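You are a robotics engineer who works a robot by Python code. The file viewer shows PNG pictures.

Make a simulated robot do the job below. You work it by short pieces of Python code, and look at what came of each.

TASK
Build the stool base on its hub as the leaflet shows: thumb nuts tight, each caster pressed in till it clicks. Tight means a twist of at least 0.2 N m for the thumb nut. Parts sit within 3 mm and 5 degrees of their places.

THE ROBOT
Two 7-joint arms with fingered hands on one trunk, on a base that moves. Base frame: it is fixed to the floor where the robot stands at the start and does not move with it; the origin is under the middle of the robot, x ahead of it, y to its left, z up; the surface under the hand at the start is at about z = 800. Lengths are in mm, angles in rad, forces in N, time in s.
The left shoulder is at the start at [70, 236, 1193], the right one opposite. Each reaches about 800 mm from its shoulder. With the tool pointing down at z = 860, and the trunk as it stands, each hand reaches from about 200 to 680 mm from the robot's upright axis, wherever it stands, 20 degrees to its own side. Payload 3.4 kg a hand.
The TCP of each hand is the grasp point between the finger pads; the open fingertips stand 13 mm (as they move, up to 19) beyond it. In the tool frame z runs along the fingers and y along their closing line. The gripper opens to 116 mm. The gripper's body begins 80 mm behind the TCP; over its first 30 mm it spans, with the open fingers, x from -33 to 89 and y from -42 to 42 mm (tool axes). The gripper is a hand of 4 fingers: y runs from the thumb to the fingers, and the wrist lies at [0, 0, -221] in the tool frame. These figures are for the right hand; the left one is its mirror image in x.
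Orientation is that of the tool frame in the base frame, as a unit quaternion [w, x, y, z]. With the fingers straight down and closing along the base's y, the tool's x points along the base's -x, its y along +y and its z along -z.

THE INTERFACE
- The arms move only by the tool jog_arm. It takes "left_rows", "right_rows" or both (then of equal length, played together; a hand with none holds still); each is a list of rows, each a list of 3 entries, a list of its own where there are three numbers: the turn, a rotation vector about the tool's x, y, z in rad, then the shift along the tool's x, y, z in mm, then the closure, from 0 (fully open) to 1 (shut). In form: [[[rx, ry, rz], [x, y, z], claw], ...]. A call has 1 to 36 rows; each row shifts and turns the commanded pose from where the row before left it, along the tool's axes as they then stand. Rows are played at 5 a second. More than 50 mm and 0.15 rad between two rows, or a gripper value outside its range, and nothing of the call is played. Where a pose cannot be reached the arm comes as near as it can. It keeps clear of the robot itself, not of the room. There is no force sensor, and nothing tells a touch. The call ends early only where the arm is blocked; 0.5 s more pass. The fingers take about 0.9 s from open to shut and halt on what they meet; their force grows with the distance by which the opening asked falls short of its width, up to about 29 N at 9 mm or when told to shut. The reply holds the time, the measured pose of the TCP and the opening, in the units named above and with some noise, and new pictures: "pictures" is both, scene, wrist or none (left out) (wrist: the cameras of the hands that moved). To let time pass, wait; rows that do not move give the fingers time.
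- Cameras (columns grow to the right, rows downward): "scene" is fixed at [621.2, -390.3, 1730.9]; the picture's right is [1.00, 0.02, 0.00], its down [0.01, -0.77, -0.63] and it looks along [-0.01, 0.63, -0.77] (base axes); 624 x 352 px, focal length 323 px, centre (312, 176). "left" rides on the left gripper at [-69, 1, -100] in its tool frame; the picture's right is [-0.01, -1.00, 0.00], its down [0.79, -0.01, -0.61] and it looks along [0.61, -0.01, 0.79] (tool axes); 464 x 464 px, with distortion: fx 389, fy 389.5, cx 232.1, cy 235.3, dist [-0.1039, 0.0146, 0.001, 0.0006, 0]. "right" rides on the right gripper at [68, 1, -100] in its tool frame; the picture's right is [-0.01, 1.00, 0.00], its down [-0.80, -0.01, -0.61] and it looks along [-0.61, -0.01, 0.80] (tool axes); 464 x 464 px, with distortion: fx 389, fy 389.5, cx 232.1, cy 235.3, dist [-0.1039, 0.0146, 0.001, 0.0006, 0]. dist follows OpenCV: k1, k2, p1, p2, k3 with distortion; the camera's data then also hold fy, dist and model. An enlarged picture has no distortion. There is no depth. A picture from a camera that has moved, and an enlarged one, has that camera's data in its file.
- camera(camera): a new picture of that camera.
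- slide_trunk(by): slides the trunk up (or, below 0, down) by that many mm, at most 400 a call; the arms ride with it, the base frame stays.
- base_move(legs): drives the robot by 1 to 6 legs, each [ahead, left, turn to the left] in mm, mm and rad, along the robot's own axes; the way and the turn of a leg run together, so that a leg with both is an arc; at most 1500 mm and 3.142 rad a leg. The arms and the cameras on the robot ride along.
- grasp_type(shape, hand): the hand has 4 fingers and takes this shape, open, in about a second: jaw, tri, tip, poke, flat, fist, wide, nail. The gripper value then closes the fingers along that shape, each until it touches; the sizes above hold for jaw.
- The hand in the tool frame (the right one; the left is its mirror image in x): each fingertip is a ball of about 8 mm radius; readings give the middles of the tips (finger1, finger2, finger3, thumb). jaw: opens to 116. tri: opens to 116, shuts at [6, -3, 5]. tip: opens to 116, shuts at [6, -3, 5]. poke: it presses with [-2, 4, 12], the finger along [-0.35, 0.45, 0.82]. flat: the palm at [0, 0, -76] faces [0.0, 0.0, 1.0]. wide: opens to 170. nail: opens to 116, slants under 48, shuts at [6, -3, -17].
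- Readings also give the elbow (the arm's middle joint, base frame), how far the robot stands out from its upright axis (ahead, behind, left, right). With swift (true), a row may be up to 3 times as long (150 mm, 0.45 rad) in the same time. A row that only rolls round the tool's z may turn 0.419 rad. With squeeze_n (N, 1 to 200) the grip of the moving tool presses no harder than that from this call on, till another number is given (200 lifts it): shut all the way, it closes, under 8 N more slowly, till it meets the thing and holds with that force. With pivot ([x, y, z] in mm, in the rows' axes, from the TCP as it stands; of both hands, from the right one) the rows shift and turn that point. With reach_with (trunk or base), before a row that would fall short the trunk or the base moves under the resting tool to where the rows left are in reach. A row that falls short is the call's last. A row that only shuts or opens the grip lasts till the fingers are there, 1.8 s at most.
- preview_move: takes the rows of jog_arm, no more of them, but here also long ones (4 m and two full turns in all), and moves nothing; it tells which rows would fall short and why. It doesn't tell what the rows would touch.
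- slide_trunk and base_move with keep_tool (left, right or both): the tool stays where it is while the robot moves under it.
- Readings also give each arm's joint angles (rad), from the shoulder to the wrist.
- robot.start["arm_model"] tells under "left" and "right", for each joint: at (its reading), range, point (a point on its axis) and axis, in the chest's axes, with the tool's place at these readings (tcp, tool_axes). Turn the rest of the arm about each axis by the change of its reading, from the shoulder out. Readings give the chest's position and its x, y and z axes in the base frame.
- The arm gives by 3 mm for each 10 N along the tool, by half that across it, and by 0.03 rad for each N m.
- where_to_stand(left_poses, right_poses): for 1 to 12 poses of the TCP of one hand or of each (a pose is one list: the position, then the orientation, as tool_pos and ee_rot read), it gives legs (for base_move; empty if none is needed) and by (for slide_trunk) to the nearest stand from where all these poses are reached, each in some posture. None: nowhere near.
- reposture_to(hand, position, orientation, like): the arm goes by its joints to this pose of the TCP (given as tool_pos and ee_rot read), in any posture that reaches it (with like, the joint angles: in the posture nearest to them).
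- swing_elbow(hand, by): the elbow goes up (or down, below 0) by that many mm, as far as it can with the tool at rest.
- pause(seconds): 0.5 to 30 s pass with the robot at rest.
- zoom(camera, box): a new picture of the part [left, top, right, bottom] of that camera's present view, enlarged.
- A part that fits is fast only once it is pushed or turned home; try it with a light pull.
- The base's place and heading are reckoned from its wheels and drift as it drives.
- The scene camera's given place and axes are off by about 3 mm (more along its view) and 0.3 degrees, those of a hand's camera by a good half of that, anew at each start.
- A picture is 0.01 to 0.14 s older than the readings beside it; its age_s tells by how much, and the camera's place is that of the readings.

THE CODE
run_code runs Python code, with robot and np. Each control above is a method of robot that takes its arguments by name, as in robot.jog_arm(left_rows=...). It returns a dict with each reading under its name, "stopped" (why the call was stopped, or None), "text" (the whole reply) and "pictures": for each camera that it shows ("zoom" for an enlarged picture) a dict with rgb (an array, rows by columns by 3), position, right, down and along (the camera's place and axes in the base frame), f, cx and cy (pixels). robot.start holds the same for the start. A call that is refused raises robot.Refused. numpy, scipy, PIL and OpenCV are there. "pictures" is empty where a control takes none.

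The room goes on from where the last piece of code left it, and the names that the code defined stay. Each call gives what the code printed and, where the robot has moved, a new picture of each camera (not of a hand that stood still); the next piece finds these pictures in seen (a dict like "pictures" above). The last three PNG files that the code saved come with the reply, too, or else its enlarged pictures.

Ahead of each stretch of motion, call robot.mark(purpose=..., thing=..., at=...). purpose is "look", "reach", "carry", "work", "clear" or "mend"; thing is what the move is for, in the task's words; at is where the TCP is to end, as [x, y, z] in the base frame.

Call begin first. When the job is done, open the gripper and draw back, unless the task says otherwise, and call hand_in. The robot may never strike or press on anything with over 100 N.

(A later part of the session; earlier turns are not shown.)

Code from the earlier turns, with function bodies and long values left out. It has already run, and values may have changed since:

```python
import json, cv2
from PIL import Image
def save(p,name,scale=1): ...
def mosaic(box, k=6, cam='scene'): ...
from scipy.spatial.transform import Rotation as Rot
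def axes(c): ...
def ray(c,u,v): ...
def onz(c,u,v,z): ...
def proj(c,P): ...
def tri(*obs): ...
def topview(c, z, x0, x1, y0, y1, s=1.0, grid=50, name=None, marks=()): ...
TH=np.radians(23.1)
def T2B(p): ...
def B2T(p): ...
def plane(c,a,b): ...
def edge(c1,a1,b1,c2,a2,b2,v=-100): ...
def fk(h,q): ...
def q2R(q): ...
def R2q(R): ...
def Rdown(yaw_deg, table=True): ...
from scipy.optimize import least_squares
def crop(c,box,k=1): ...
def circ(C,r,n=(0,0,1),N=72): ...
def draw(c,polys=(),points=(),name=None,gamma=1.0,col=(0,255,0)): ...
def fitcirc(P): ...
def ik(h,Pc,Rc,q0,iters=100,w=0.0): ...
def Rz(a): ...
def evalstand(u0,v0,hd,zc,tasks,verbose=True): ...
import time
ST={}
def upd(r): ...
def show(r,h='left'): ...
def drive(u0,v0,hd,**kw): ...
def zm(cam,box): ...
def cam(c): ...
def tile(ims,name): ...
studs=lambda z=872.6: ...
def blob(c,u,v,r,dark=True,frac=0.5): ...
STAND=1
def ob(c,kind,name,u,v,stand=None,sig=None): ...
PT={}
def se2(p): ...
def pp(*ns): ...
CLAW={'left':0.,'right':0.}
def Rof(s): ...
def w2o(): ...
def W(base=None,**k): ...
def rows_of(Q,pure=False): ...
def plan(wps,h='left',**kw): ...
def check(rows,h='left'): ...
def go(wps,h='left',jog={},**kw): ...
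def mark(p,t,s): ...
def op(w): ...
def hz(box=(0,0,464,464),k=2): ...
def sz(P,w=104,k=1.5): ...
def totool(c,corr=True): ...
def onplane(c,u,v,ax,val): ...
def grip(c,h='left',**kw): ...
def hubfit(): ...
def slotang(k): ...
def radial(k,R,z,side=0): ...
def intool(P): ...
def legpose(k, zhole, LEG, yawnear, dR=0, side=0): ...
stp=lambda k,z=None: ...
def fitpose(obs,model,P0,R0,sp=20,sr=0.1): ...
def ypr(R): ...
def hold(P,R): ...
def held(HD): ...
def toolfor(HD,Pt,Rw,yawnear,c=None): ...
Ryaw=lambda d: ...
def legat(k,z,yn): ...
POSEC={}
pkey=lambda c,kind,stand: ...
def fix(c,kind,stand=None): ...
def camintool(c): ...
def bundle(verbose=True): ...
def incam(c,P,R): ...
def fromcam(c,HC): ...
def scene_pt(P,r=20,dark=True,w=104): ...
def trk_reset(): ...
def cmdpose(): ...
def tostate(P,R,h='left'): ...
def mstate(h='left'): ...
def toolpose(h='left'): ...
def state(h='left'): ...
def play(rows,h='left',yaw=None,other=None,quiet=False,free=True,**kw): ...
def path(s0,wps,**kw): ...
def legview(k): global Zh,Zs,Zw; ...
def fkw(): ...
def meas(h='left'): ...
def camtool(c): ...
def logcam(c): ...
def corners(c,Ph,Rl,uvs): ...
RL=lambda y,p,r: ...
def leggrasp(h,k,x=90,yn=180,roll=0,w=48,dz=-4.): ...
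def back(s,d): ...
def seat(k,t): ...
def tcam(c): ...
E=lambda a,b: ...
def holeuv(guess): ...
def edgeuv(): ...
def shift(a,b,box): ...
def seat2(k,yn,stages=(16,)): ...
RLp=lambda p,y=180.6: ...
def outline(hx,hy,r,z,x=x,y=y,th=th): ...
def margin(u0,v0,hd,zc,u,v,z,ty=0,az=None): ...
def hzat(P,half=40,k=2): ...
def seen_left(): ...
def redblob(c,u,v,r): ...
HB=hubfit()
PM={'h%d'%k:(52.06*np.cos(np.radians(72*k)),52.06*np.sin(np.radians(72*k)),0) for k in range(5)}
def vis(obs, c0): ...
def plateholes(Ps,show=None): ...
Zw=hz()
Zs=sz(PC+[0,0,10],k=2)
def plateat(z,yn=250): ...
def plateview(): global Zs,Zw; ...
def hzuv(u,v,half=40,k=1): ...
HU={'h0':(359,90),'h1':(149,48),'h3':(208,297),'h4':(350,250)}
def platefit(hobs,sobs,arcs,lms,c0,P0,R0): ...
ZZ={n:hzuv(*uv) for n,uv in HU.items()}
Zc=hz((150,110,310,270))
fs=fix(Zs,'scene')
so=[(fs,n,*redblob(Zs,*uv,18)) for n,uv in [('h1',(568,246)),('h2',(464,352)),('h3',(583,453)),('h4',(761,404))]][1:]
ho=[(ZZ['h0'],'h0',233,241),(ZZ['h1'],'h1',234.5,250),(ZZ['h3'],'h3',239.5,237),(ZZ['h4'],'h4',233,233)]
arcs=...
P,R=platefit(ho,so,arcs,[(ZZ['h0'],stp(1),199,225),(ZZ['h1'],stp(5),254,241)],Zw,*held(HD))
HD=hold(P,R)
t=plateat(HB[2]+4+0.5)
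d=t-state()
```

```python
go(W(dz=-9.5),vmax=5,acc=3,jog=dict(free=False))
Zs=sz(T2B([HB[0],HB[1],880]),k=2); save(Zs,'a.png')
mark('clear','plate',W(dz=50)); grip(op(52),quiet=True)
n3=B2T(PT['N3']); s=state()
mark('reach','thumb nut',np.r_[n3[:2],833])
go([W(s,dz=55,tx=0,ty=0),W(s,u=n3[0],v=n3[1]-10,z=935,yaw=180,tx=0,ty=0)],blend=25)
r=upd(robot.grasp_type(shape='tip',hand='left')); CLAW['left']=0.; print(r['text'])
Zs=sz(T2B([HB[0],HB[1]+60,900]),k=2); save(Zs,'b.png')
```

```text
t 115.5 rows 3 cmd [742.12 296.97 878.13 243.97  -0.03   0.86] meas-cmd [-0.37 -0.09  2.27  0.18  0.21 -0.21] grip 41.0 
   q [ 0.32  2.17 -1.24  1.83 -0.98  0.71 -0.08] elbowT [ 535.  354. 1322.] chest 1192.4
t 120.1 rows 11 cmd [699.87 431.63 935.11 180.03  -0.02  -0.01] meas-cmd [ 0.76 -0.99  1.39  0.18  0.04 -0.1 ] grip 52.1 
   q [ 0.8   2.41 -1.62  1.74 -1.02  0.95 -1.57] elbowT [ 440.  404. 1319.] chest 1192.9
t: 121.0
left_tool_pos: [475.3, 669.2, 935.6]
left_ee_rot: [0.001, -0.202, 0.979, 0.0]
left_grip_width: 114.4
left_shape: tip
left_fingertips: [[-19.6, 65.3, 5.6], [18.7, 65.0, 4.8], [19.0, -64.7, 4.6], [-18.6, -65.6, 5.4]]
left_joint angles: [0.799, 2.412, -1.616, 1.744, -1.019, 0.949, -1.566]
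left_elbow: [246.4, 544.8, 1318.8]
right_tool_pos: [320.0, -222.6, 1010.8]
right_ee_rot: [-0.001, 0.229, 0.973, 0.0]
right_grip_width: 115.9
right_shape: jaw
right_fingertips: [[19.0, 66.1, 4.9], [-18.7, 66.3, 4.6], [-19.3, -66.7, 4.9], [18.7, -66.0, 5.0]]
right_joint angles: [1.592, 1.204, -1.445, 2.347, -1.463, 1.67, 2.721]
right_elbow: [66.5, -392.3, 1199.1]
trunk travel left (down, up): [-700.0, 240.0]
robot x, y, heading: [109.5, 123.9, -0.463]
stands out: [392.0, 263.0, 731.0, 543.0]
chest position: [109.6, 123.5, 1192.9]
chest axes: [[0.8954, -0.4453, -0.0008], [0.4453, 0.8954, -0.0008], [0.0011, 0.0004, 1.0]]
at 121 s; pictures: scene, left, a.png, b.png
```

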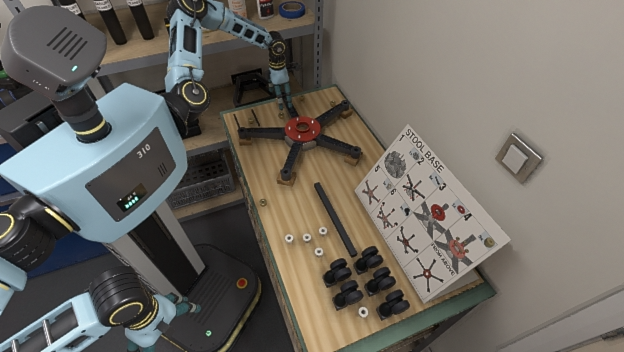

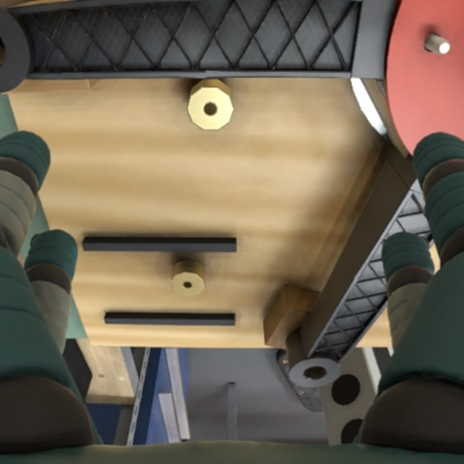

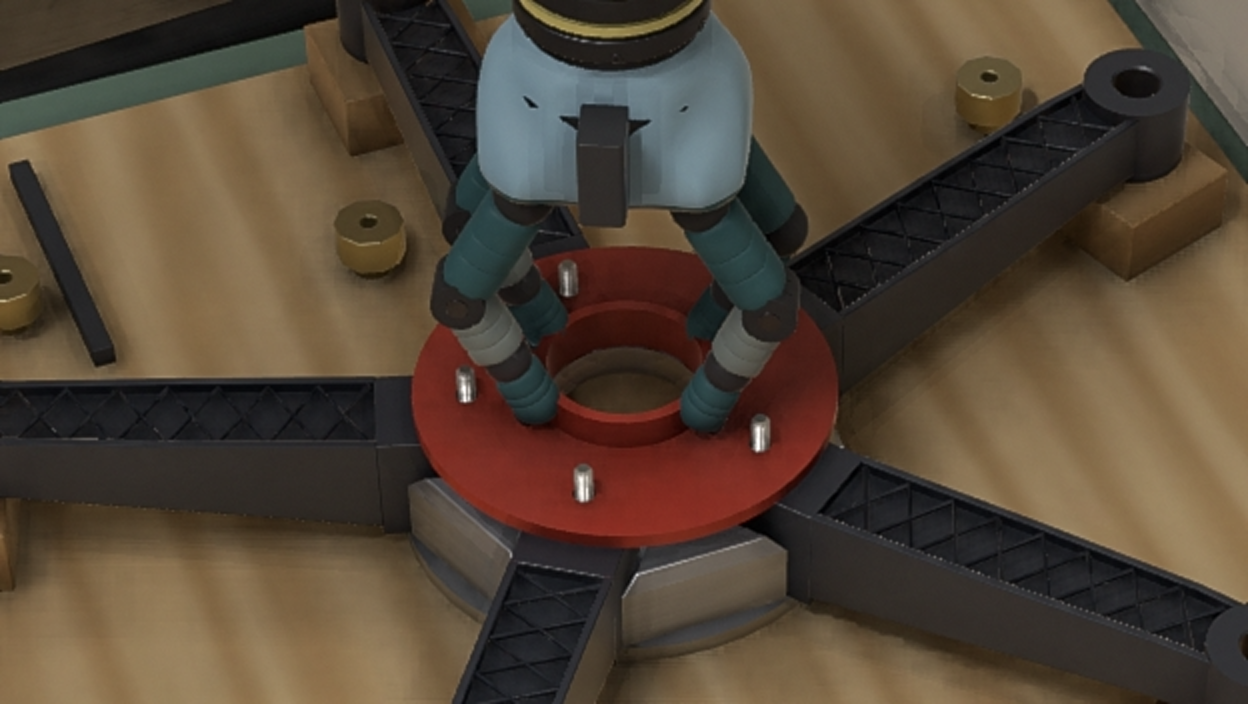

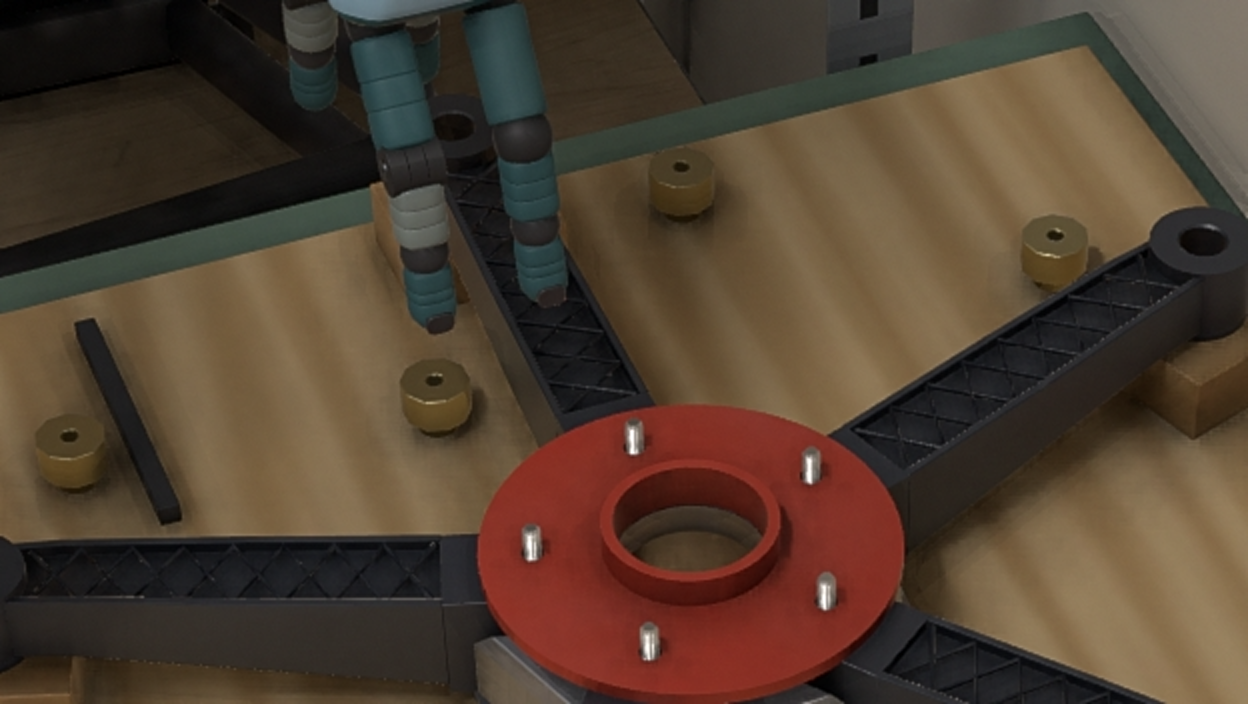

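```python
s=state()
go(W(s,u=n3[0]-19,v=n3[1],z=895,c=op(36)),vmax=16); print(ST['left_fingertips'])
Zw=hz(); save(Zw,'a.png'); save(sz(toolpose()[0],k=2),'b.png')
```

```text
t 122.4 rows 4 cmd [680.78 441.65 894.92 180.06  -0.    -0.01] meas-cmd [ 0.68 -0.66  0.48  0.16  0.02 -0.1 ] grip 40.9 
   q [ 0.83  2.38 -1.75  1.76 -1.04  0.83 -1.59] elbowT [ 443.  409. 1310.] chest 1192.9
[[-18.8, 30.1, 4.8], [19.8, 30.0, 5.4], [19.0, -29.5, 5.2], [-18.3, -28.9, 5.5]]
at 122 s; pictures: scene, left, a.png, b.png
```

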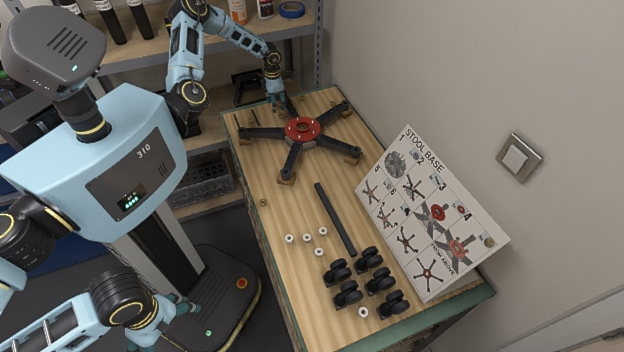

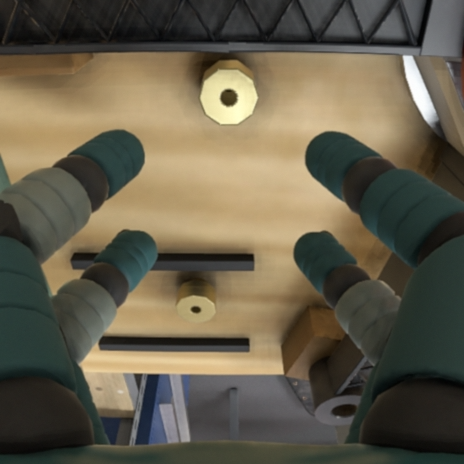

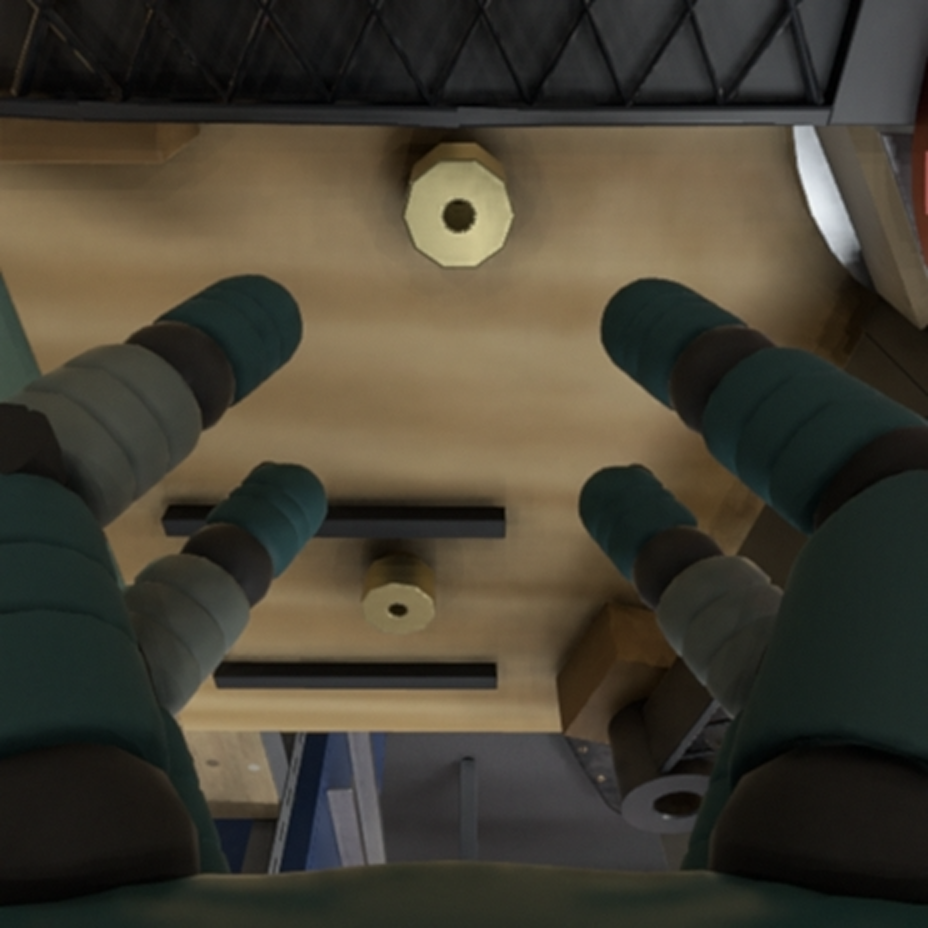

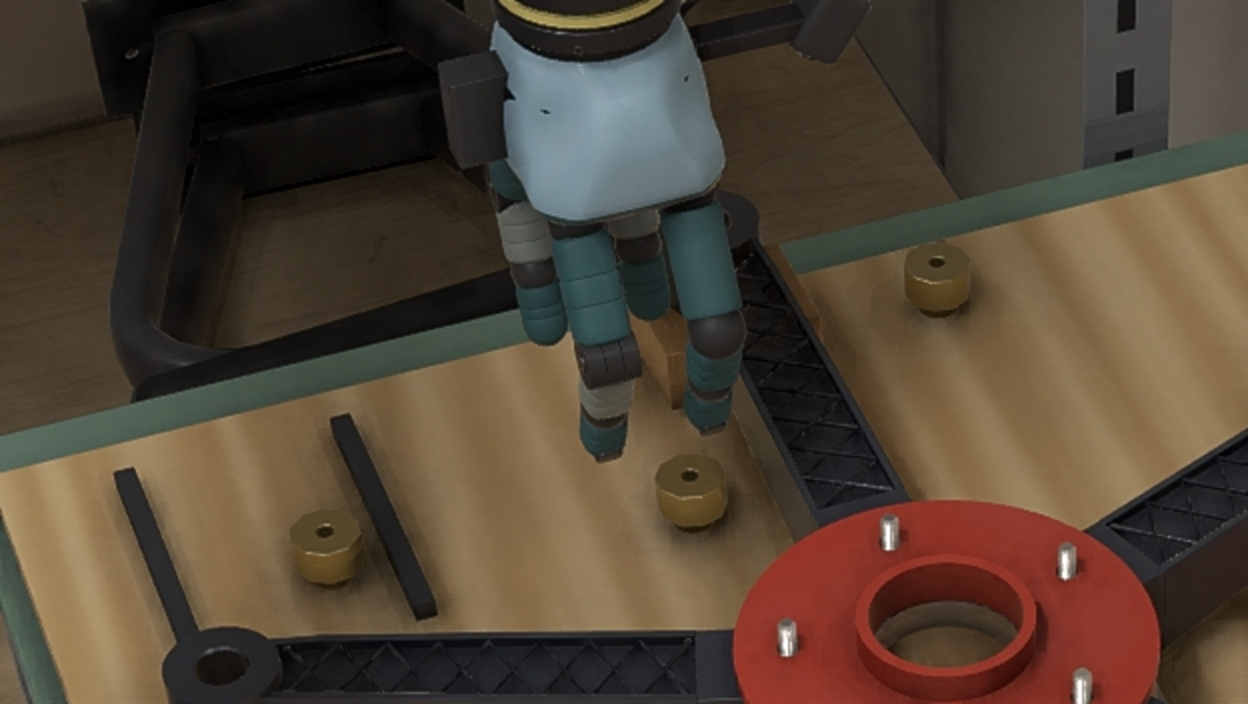

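```python
def nuthole(P,show=None,r=1.0):
    c=hzat(P,45,1); f=fix(c,'left'); s=f['f']/np.linalg.norm(P-f['position'])
    u=blob(c,*proj(f,P),7.0*s*r,frac=0.5)
    im=(255*(c['rgb']/255.)**0.8).astype(np.uint8); cv2.drawMarker(im,(int(round(u[0])),int(round(u[1]))),(0,255,0),cv2.MARKER_CROSS,15,1)
    return c,u,im
ims=[]
for n in ('N3','N2'):
    c,u,im=nuthole(PT[n]); ob(c,'left',n,*u); ims.append(im)
bundle(); pp('N3','N2'); HB=hubfit(); logcam(Zw); ct=tostate(*camtool(Zw)); print(ct,state())
n3=B2T(PT['N3']); PX=-19.
def pinch(p,yaw,z,c=None,px=None):
    px=PX if px is None else px; a=np.radians(yaw)
    return np.array([p[0]-px*np.cos(a),p[1]-px*np.sin(a),z,yaw,0,0,CLAW['left'] if c is None else c])
g=pinch(n3,180,834.5,c=0.75); g[:3]+=0.6*(state()-ct)[:3]
go([W(g,dz=20),g],vmax=20,blend=5,acc=10); print(ST['left_fingertips'])
Zw=hz(); c,u,im=nuthole(PT['N3']); ims.append(im); tile(ims,'b.png'); save(Zw,'a.png')
print('nut in tool',onplane(totool(c),*u,2,0)); print(tostate(*camtool(Zw)))
```

```text
rms mm 0.21 worst [('N2', 'scene', 0.84), ('Br2L', 'scene', 0.82), ('Bcorner_top', 'scene', 0.67)]
   N3 [699.93 441.82 834.9 ]
   N2 [572.21 460.88 835.38]
hub [742.3  296.23 877.06  18.32  52.01] rms 0.15118596681782598
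[681.06 440.98 895.72 180.21   0.1   -0.17   0.69] [680.72 441.41 894.95 180.1    0.01  -0.     0.69]
t 124.0 rows 5 cmd [680.62 441.84 834.1  180.03  -0.    -0.  ] meas-cmd [ 0.25 -1.46 -0.7   0.19  0.03 -0.11] grip 29.6 
   q [ 0.9   2.23 -1.92  1.68 -1.08  0.7  -1.57] elbowT [ 471.  415. 1280.] chest 1194.8
[[-19.1, 23.5, 4.8], [19.2, 22.7, 4.6], [19.4, -23.5, 5.2], [-19.4, -21.6, 4.0]]
nut in tool [-18.08   0.21   0.  ]
[679.31 441.51 834.32 180.21  -0.07  -0.15   0.75]
at 124 s; pictures: scene, left, b.png, a.png
```

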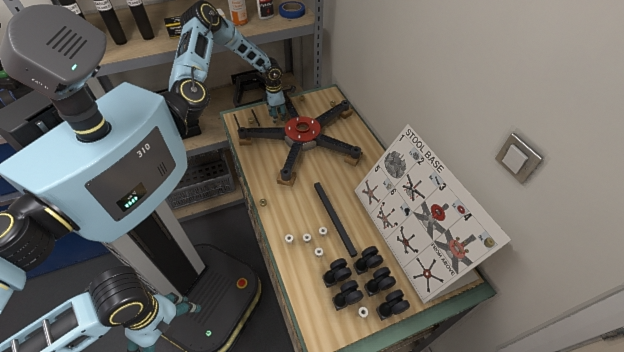

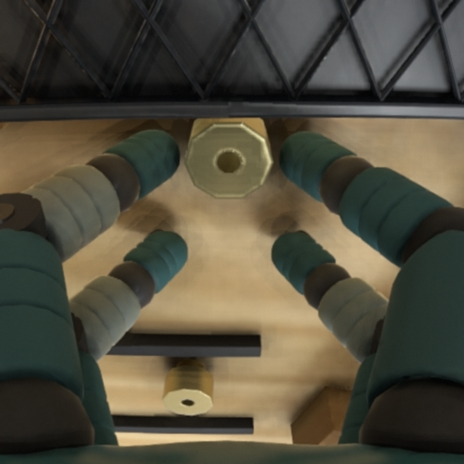

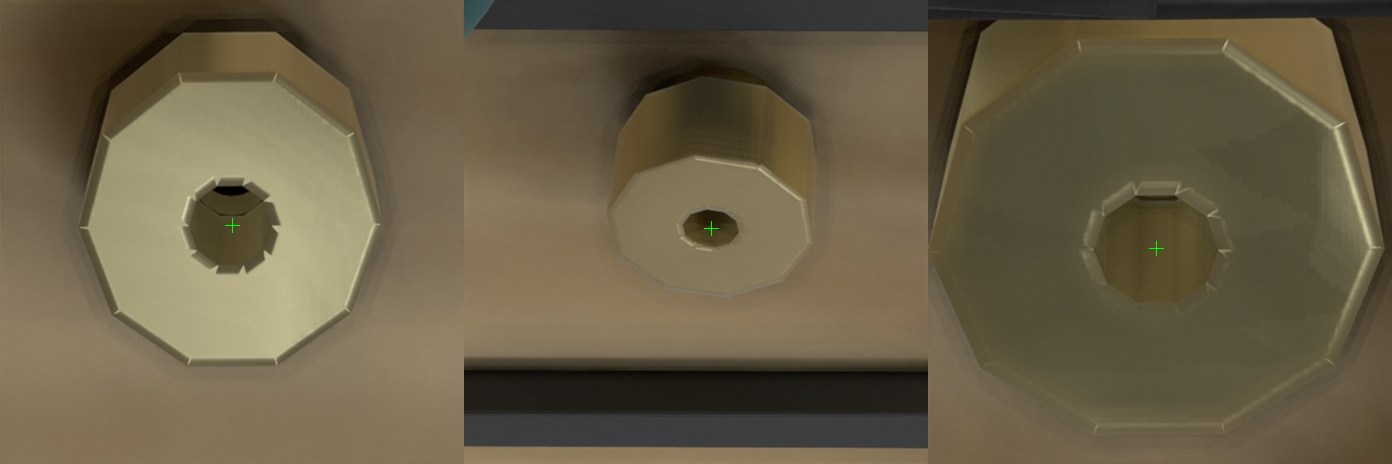

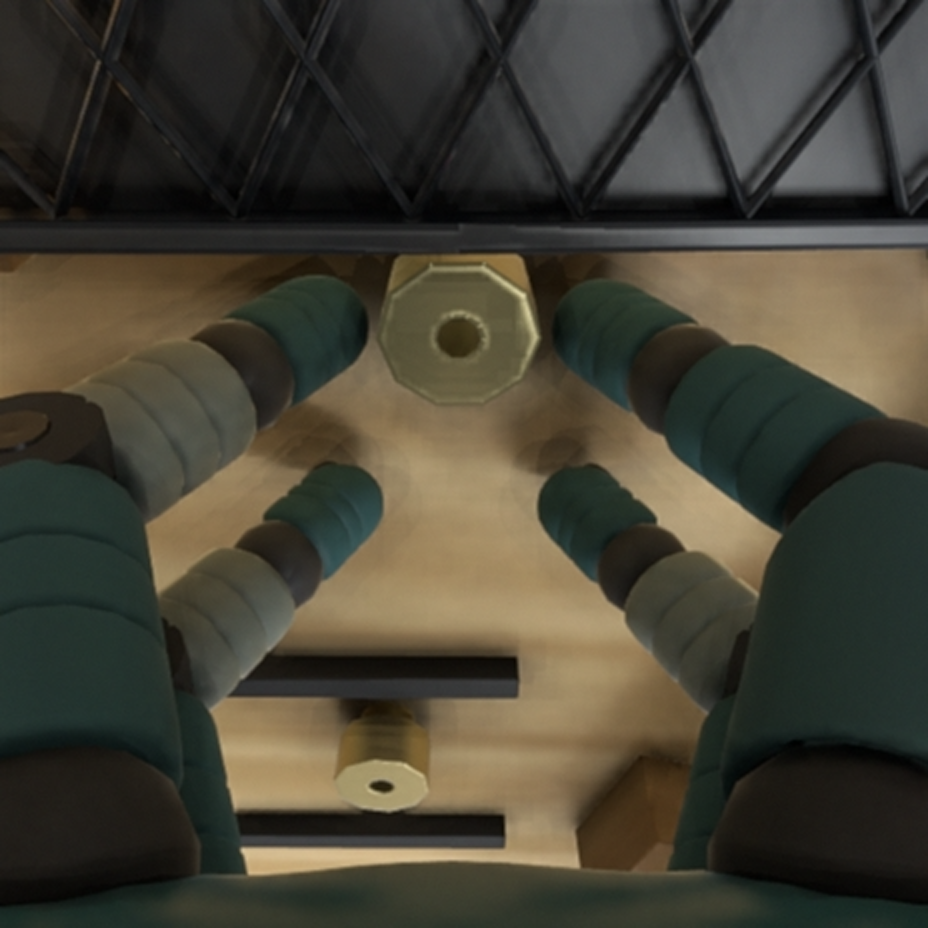

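```python
grip(1.0); print(ST['left_fingertips'])
Zn=hz((170,100,290,220)); save(Zn,'a.png'); save(hz(),'b.png')
```

```text
t 125.0 rows 1 cmd [680.62 441.84 834.1  180.03  -0.    -0.  ] meas-cmd [ 0.31 -1.05 -0.8   0.19  0.05 -0.22] grip 17.1 
   q [ 0.9   2.23 -1.92  1.68 -1.08  0.7  -1.57] elbowT [ 471.  415. 1280.] chest 1194.8
[[-19.0, 19.2, 4.4], [19.2, 10.6, 4.8], [19.1, -11.5, 4.9], [-17.7, -19.6, 4.6]]
at 125 s; pictures: scene, left, a.png, b.png
```

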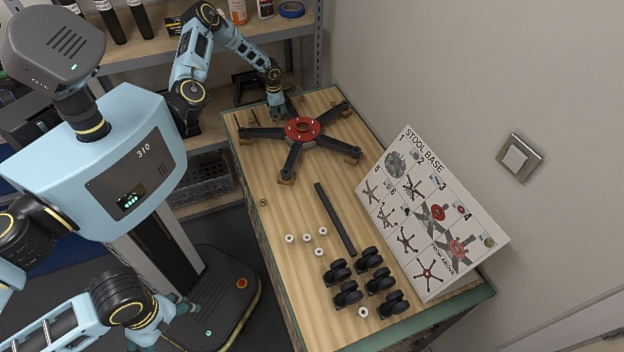

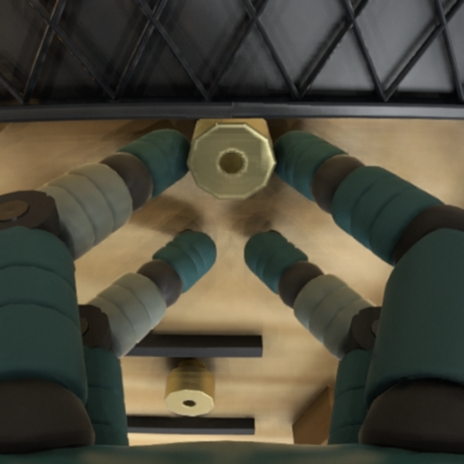

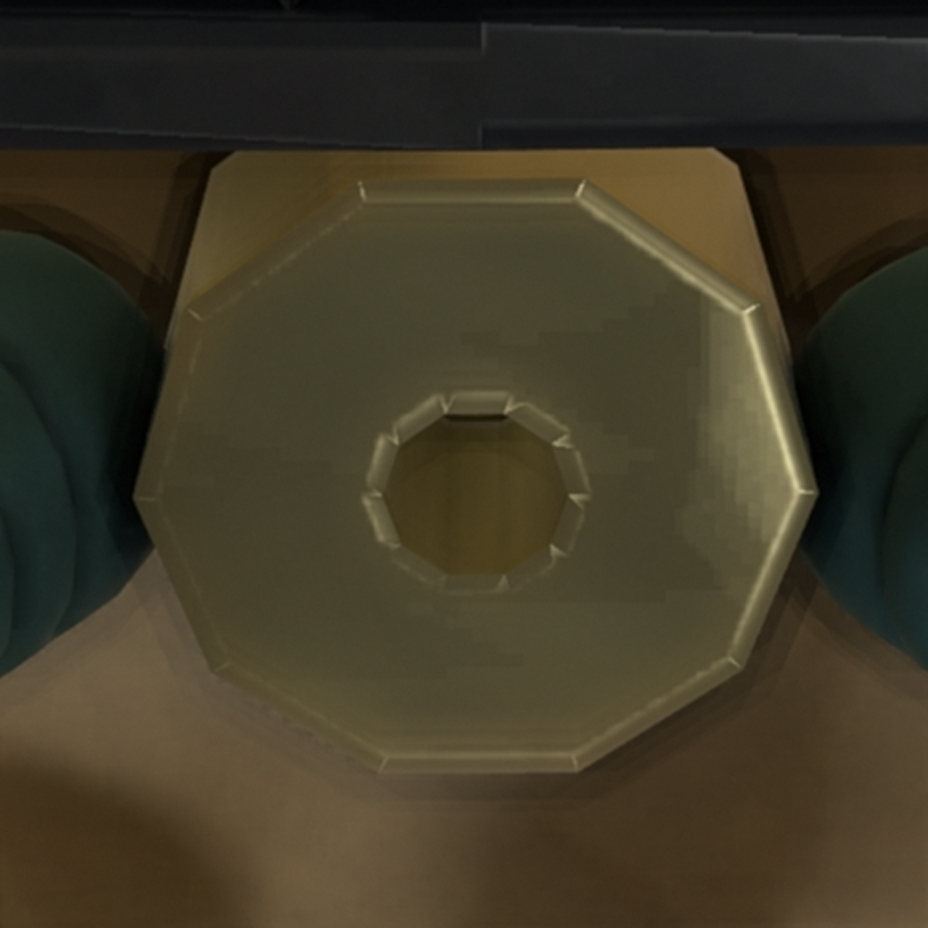

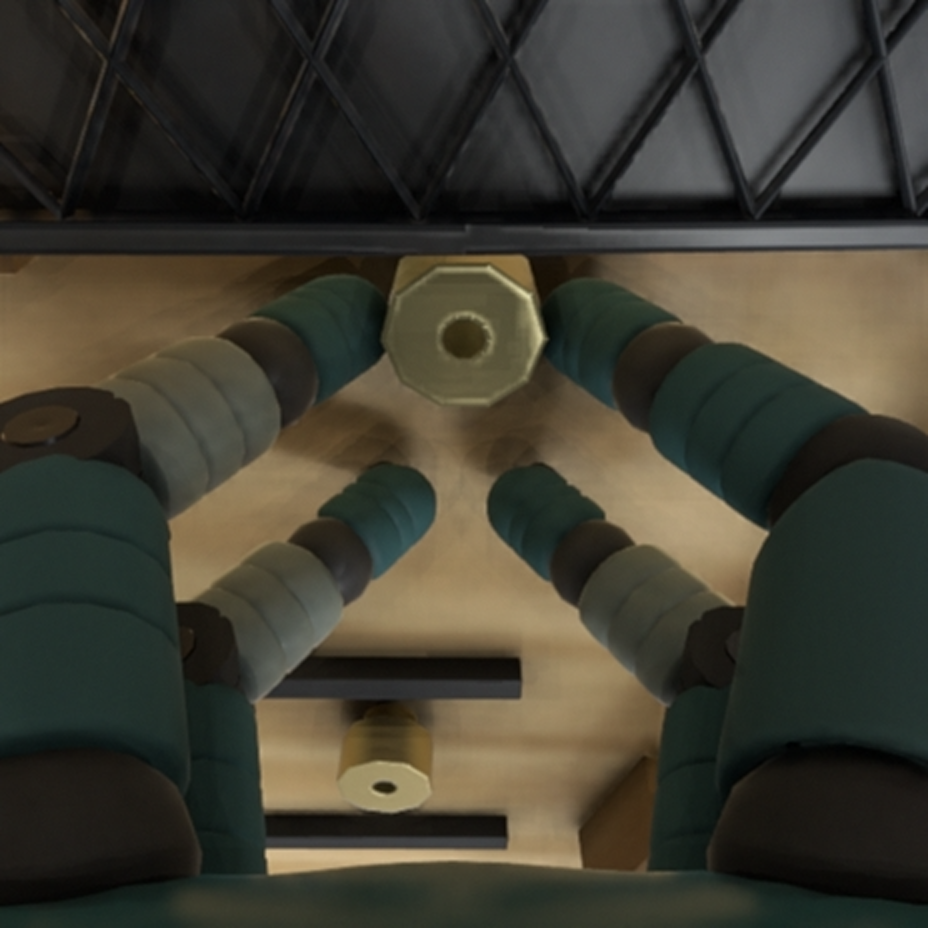

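```python
f=fix(Zn,'left'); cs=[(363,181),(586,178),(760,305),(818,492),(746,668),(579,772),(381,773),(213,671),(135,497),(188,312)]
tl=totool(Zn); Pc=np.array([onplane(tl,*p,2,834.3-834.9+0.4) for p in cs]); print(fitcirc(Pc))
RN=12.6
from scipy.optimize import minimize
from scipy.ndimage import map_coordinates
def deca(P,R,a,rad=RN,N=10): 
    t=a+2*np.pi*np.arange(N+1)/N; return P+(np.c_[np.cos(t),np.sin(t),0*t]*rad)@R.T
def nutfit(c,P0,R0=np.eye(3),free_z=True,tilt=False,rng=2.0):
    # c: corrected camera; fits the top face's outline and the bore; returns centre, R, corner angle (deg, table frame)
    im=np.log(c['rgb'].astype(np.float32)+8); pxmm=c['f']/np.linalg.norm(P0-c['position'])
    def grads(s):
        g=cv2.GaussianBlur(im,(0,0),max(0.8,s*pxmm)); return cv2.Sobel(g,cv2.CV_32F,1,0),cv2.Sobel(g,cv2.CV_32F,0,1)
    w=np.linspace(0.08,0.92,9)
    def pose(x): return P0+np.array([x[0],x[1],0])+ (x[3]*(P0-c['position'])/abs((P0-c['position'])[2]) if free_z else 0), (Rot.from_rotvec([x[4]/12,x[5]/12,0]).as_matrix() if tilt else np.eye(3))@R0
    def score(x,G):
        P,R=pose(x); tot=0
        for rad,wt in ((RN,1.),(3.45,0.5)):
            uv=proj(c,deca(P,R,x[2]/12,rad)); e=np.diff(uv,axis=0); n=np.c_[e[:,1],-e[:,0]]; n/=np.linalg.norm(n,axis=1)[:,None]
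            p=(uv[:-1,None]+e[:,None]*w[None,:,None]).reshape(-1,2); n=np.repeat(n,len(w),0)
            mx=np.clip(p[:,0],0,im.shape[1]-1).astype(np.float32)[None]; my=np.clip(p[:,1],0,im.shape[0]-1).astype(np.float32)[None]
            g=cv2.remap(G[0],mx,my,cv2.INTER_LINEAR)[0]*n[:,:1]+cv2.remap(G[1],mx,my,cv2.INTER_LINEAR)[0]*n[:,1:]
            tot+=wt*np.sqrt(np.abs(g).sum(1)+1e-3).mean()
        return -tot
    G=grads(0.35); cand=sorted([(score([a,b,t,0,0,0],G),a,b,t) for a in np.arange(-rng,rng+.1,0.67) for b in np.arange(-rng,rng+.1,0.67) for t in np.arange(0,7.5,0.94)])[:4]
    G2=grads(0.1); best=None
    for _,a,b,t in cand:
        x=np.array([a,b,t,0,0,0.])
        for GG,st in ((G,0.4),(G2,0.15)):
            sx=np.vstack([x,x+np.diag([st,st,st*1.5,st*3,st,st])])
            r_=minimize(lambda x:score(x,GG)+1e-4*(x[3]**2+x[4]**2+x[5]**2),x,method='Nelder-Mead',options=dict(initial_simplex=sx,xatol=0.02,fatol=1e-5,maxfev=400)); x=r_.x
        if best is None or r_.fun<best.fun: best=r_
    P,R=pose(best.x); return P,R,(np.degrees(best.x[2]/12-TH))%36
def nutdraw(c,P,R,a):
    return draw(c,polys=[deca(P,R,np.radians(a)+TH),deca(P,R,np.radians(a)+TH,3.45)],gamma=0.8)
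t0=time.time(); P,R,a=nutfit(f,onz(f,477,493,834.9)); print(B2T(P),a,time.time()-t0); Image.fromarray(nutdraw(f,P,R,a)).save('a.png')
```

```text
(array([-17.93,  -0.34]), np.float64(12.647678885045336), np.float64(0.07778166846066448))
[699.14 441.59 835.36] 19.078731532596358 1.9396607875823975
at 125 s; pictures: a.png
```

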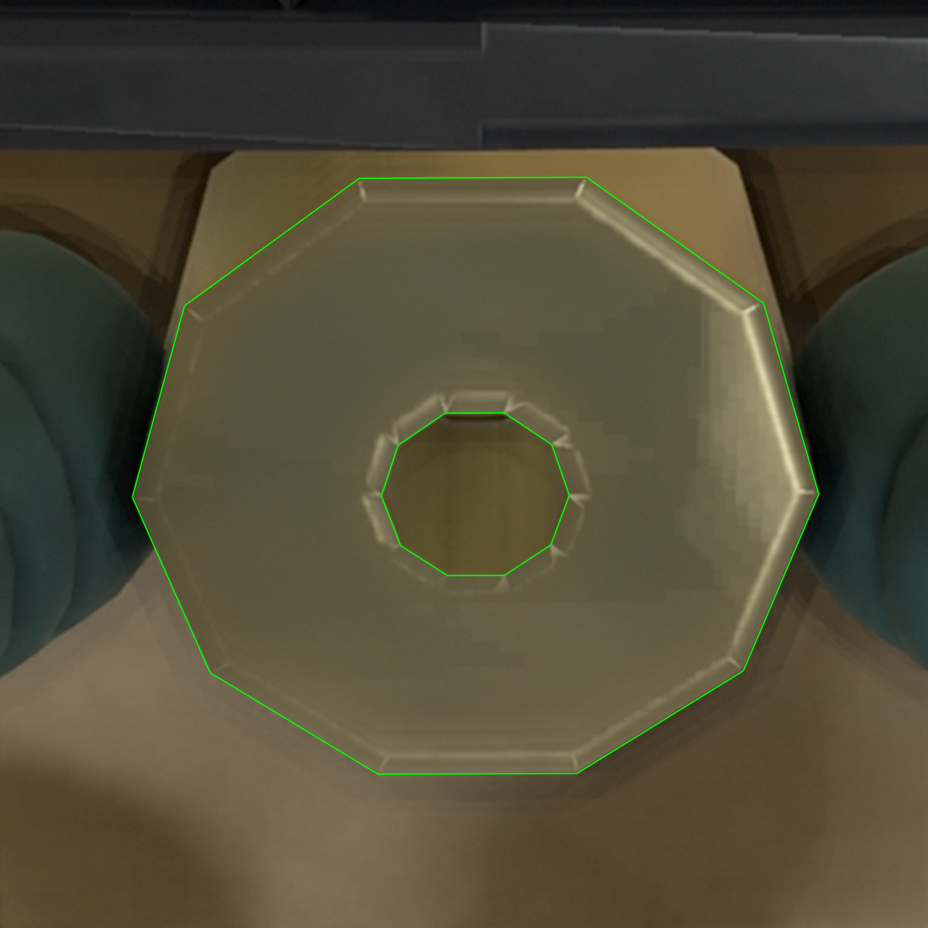

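```python
RN=12.62; NH=20.0
HC=incam(f,P,R@Rz(np.radians(a)+TH)); HD=hold(P,np.eye(3)); print(HD[0])
def nutat(k,ztop,yaw,dx=0,c=None):
    Rt=Rdown(yaw)@Rz(0); up=HD[1][:,2]
    # tool with the nut's axis upright
    Rc=Rot.align_vectors([[0,0,-1.]],[up])[0].as_matrix(); Rt=Rt@Rc
    P=T2B(radial(k,HB[4],ztop))+Rdown(yaw)[:,0]*dx-Rt@HD[0]
    s=tostate(P,Rt); s[3]+=360*np.round((yaw-s[3])/360)
    if c is not None: s[6]=c
    return s
K=4; Y0=slotang(K)+360+46
t=nutat(K,HB[2]+NH+7,Y0,dx=17); s=state(); print(t)
mark('carry','thumb nut',nutat(K,897,Y0))
go([W(s,z=t[2]+10),W(t,dz=10),t],blend=22,vmax=34)
def nutview():
    global Zw,Zn,Zs
    Zw=hz(); draw(fix(Zw,'left'),points=[stp(k) for k in range(1,6)],name='a.png',gamma=0.8)
    u,v=proj(fix(seen_left(),'left'),held(HD)[0]); Zn=hzuv(u,v-22,75,2); draw(fix(Zn,'left'),points=[stp(K)],name='b.png',gamma=0.8)
    Zs=sz(stp(K,890),k=2); save(Zs,'c.png')
nutview()
```

```text
[-18.52  -0.25  -1.27]
[661.36 295.4  902.79 208.32  -0.    -0.     1.  ]
t 127.6 rows 9 cmd [661.24 295.2  902.83 208.34  -0.     0.01] meas-cmd [-1.56 -0.6  -0.13  0.    0.   -0.01] grip 0.0 
   q [ 0.48  2.4  -1.4   2.18 -1.16  0.65 -0.56] elbowT [ 479.  365. 1357.] chest 1194.9
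at 128 s; pictures: scene, left, a.png, b.png, c.png
```

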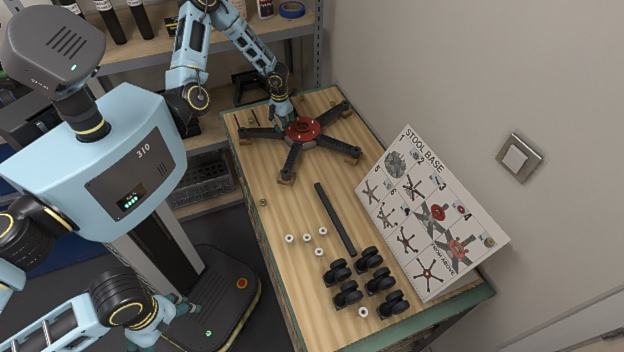

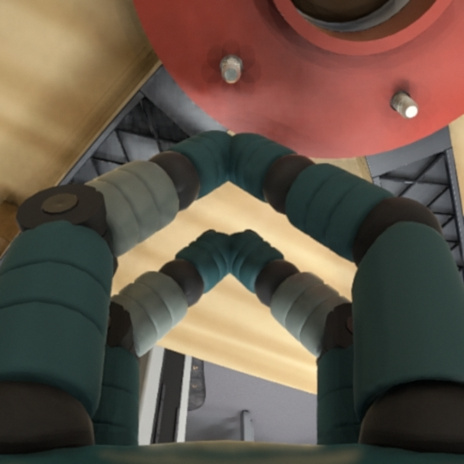

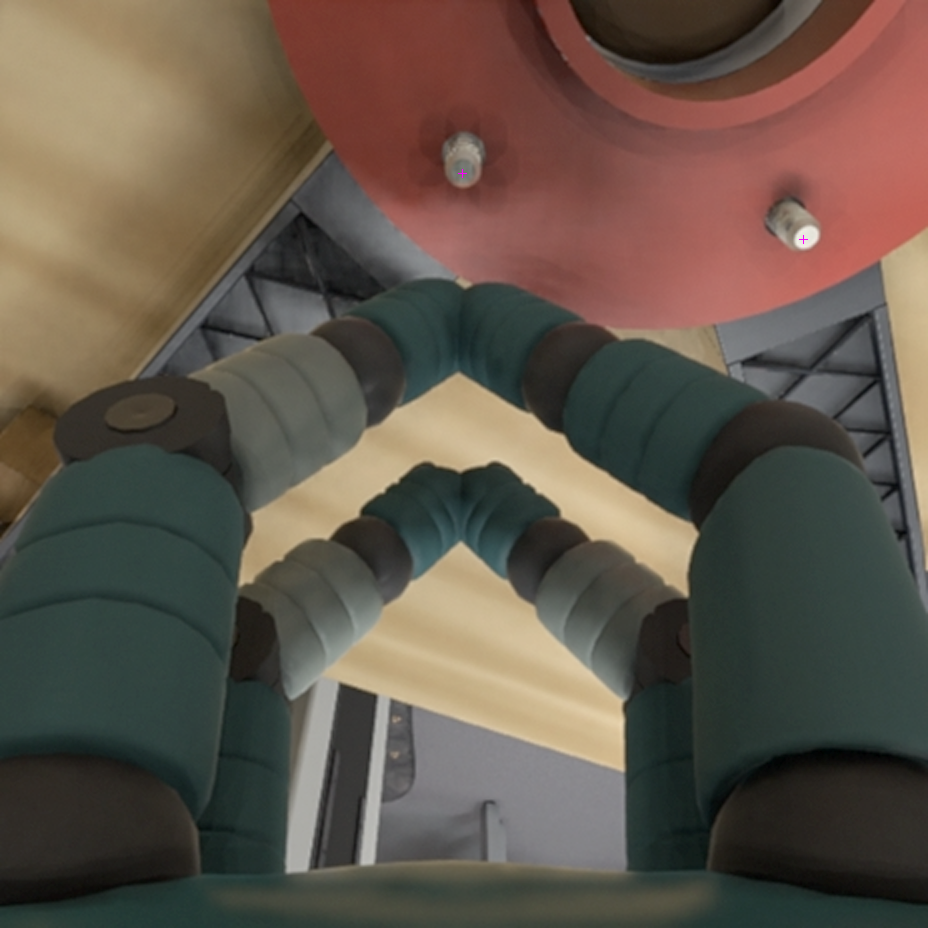

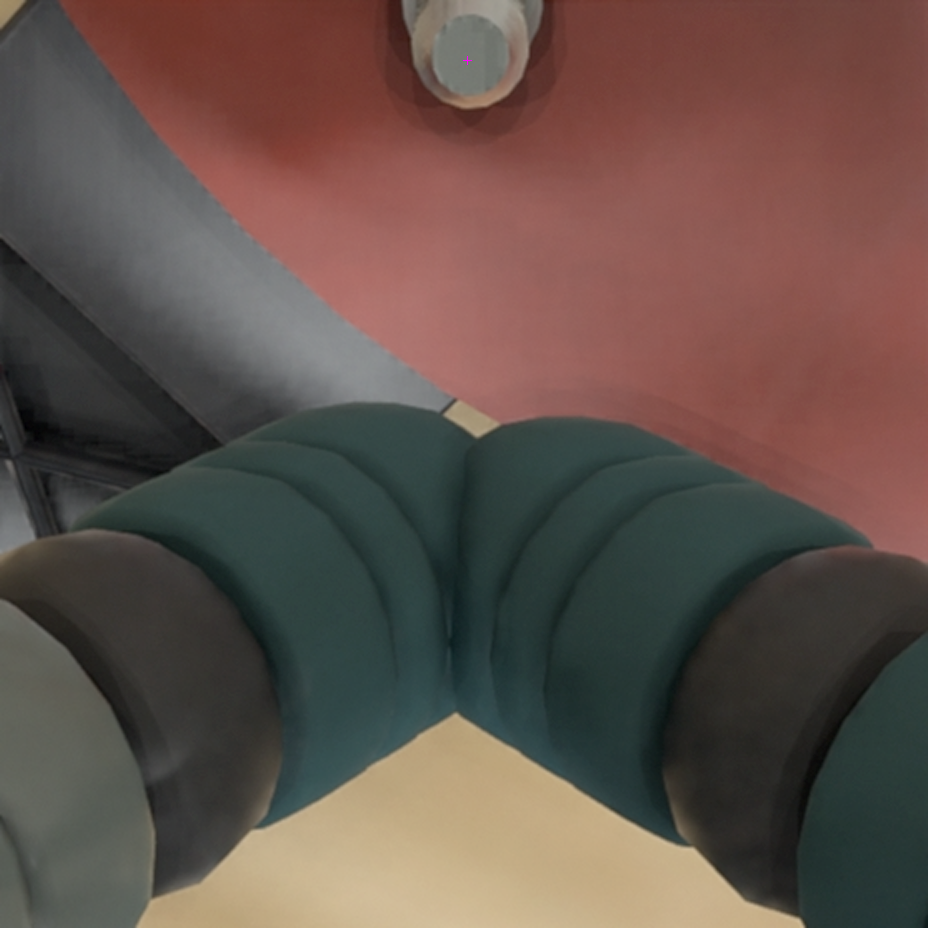

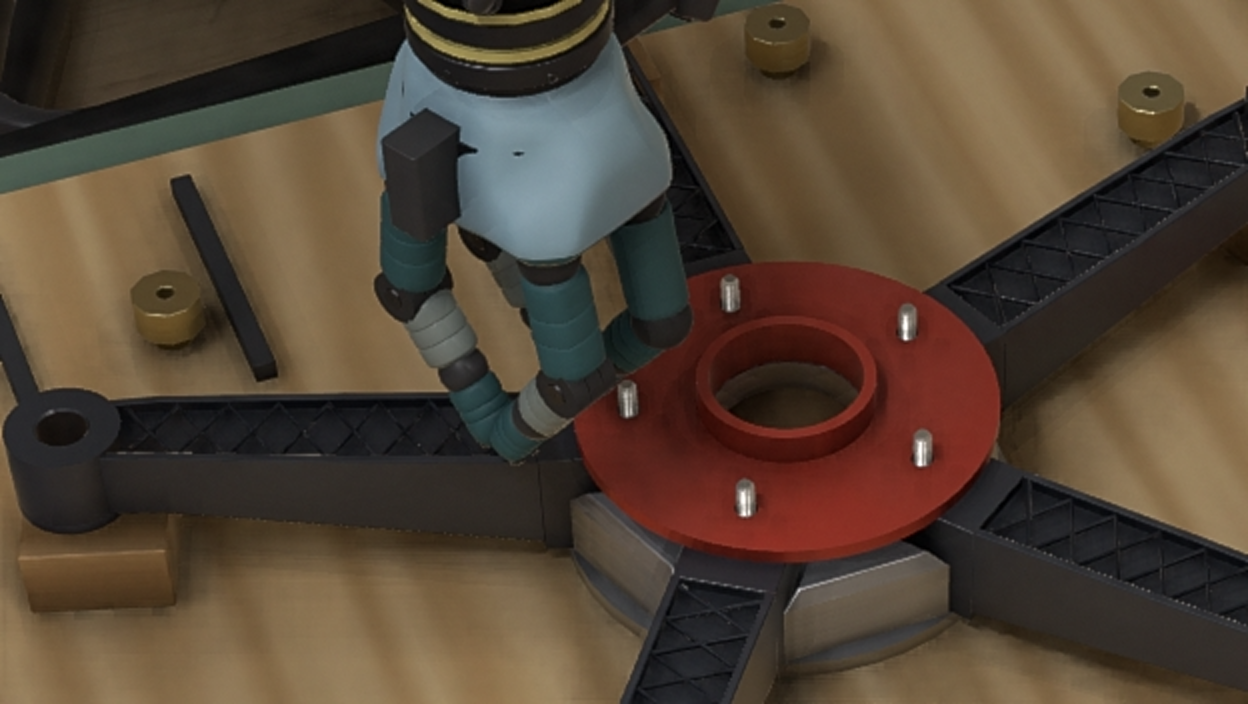

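```python
M=mosaic([215,80,400,200]); draw(fix(M,'scene'),points=[PT['N3']],name='a.png',gamma=0.7)
M2=mosaic([150,130,400,352],k=4); save(M2,'b.png')
```

```text
at 128 s; pictures: a.png, b.png
```

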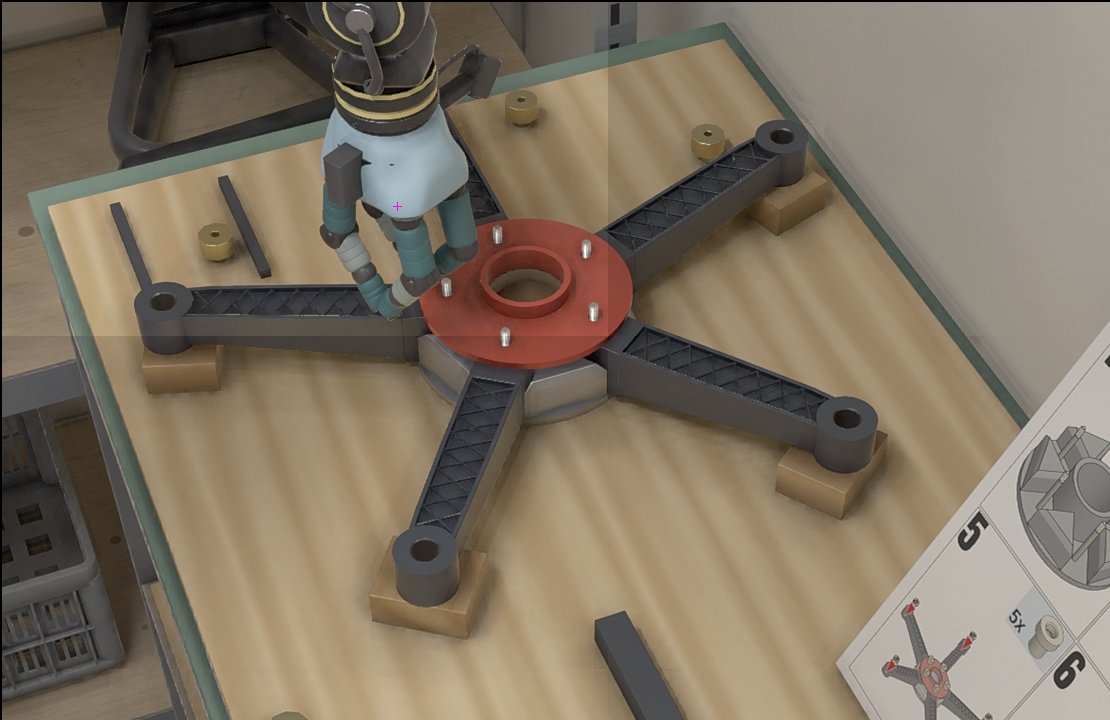

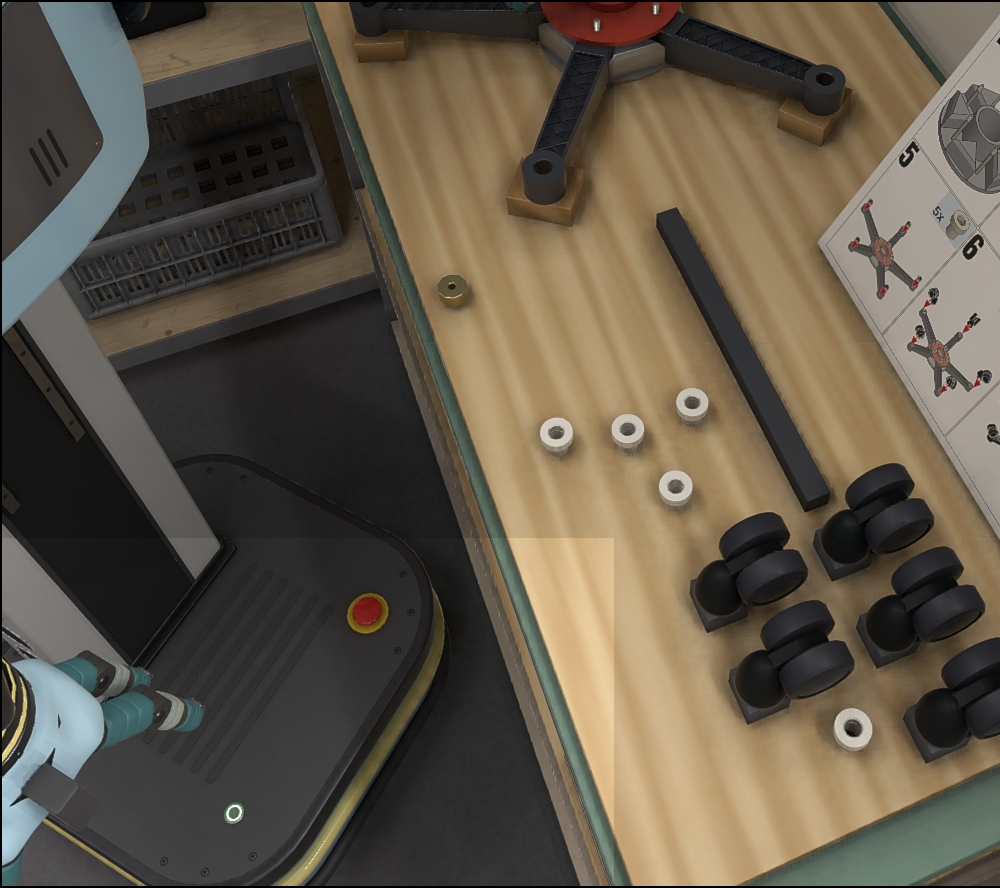

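```python
g=pinch(n3,180,905,c=0.66); mark('mend','thumb nut',W(g,z=834.5))
go(W(g,dv=-15,du=-10),vmax=36); print(ST['left_fingertips'])
save(hz(),'a.png'); save(sz(PT['N3'],k=2),'b.png')
```

```text
t 129.4 rows 6 cmd [670.83 426.85 905.01 180.     0.    -0.02] meas-cmd [ 0.15  1.55 -0.21 -0.03 -0.11 -0.  ] grip 39.0 
   q [ 0.82  2.43 -1.72  1.84 -1.08  0.84 -1.54] elbowT [ 434.  407. 1319.] chest 1194.3
[[-18.7, 28.1, 5.0], [18.9, 29.0, 5.0], [19.1, -26.6, 5.7], [-17.3, -27.0, 5.4]]
at 129 s; pictures: scene, left, a.png, b.png
```

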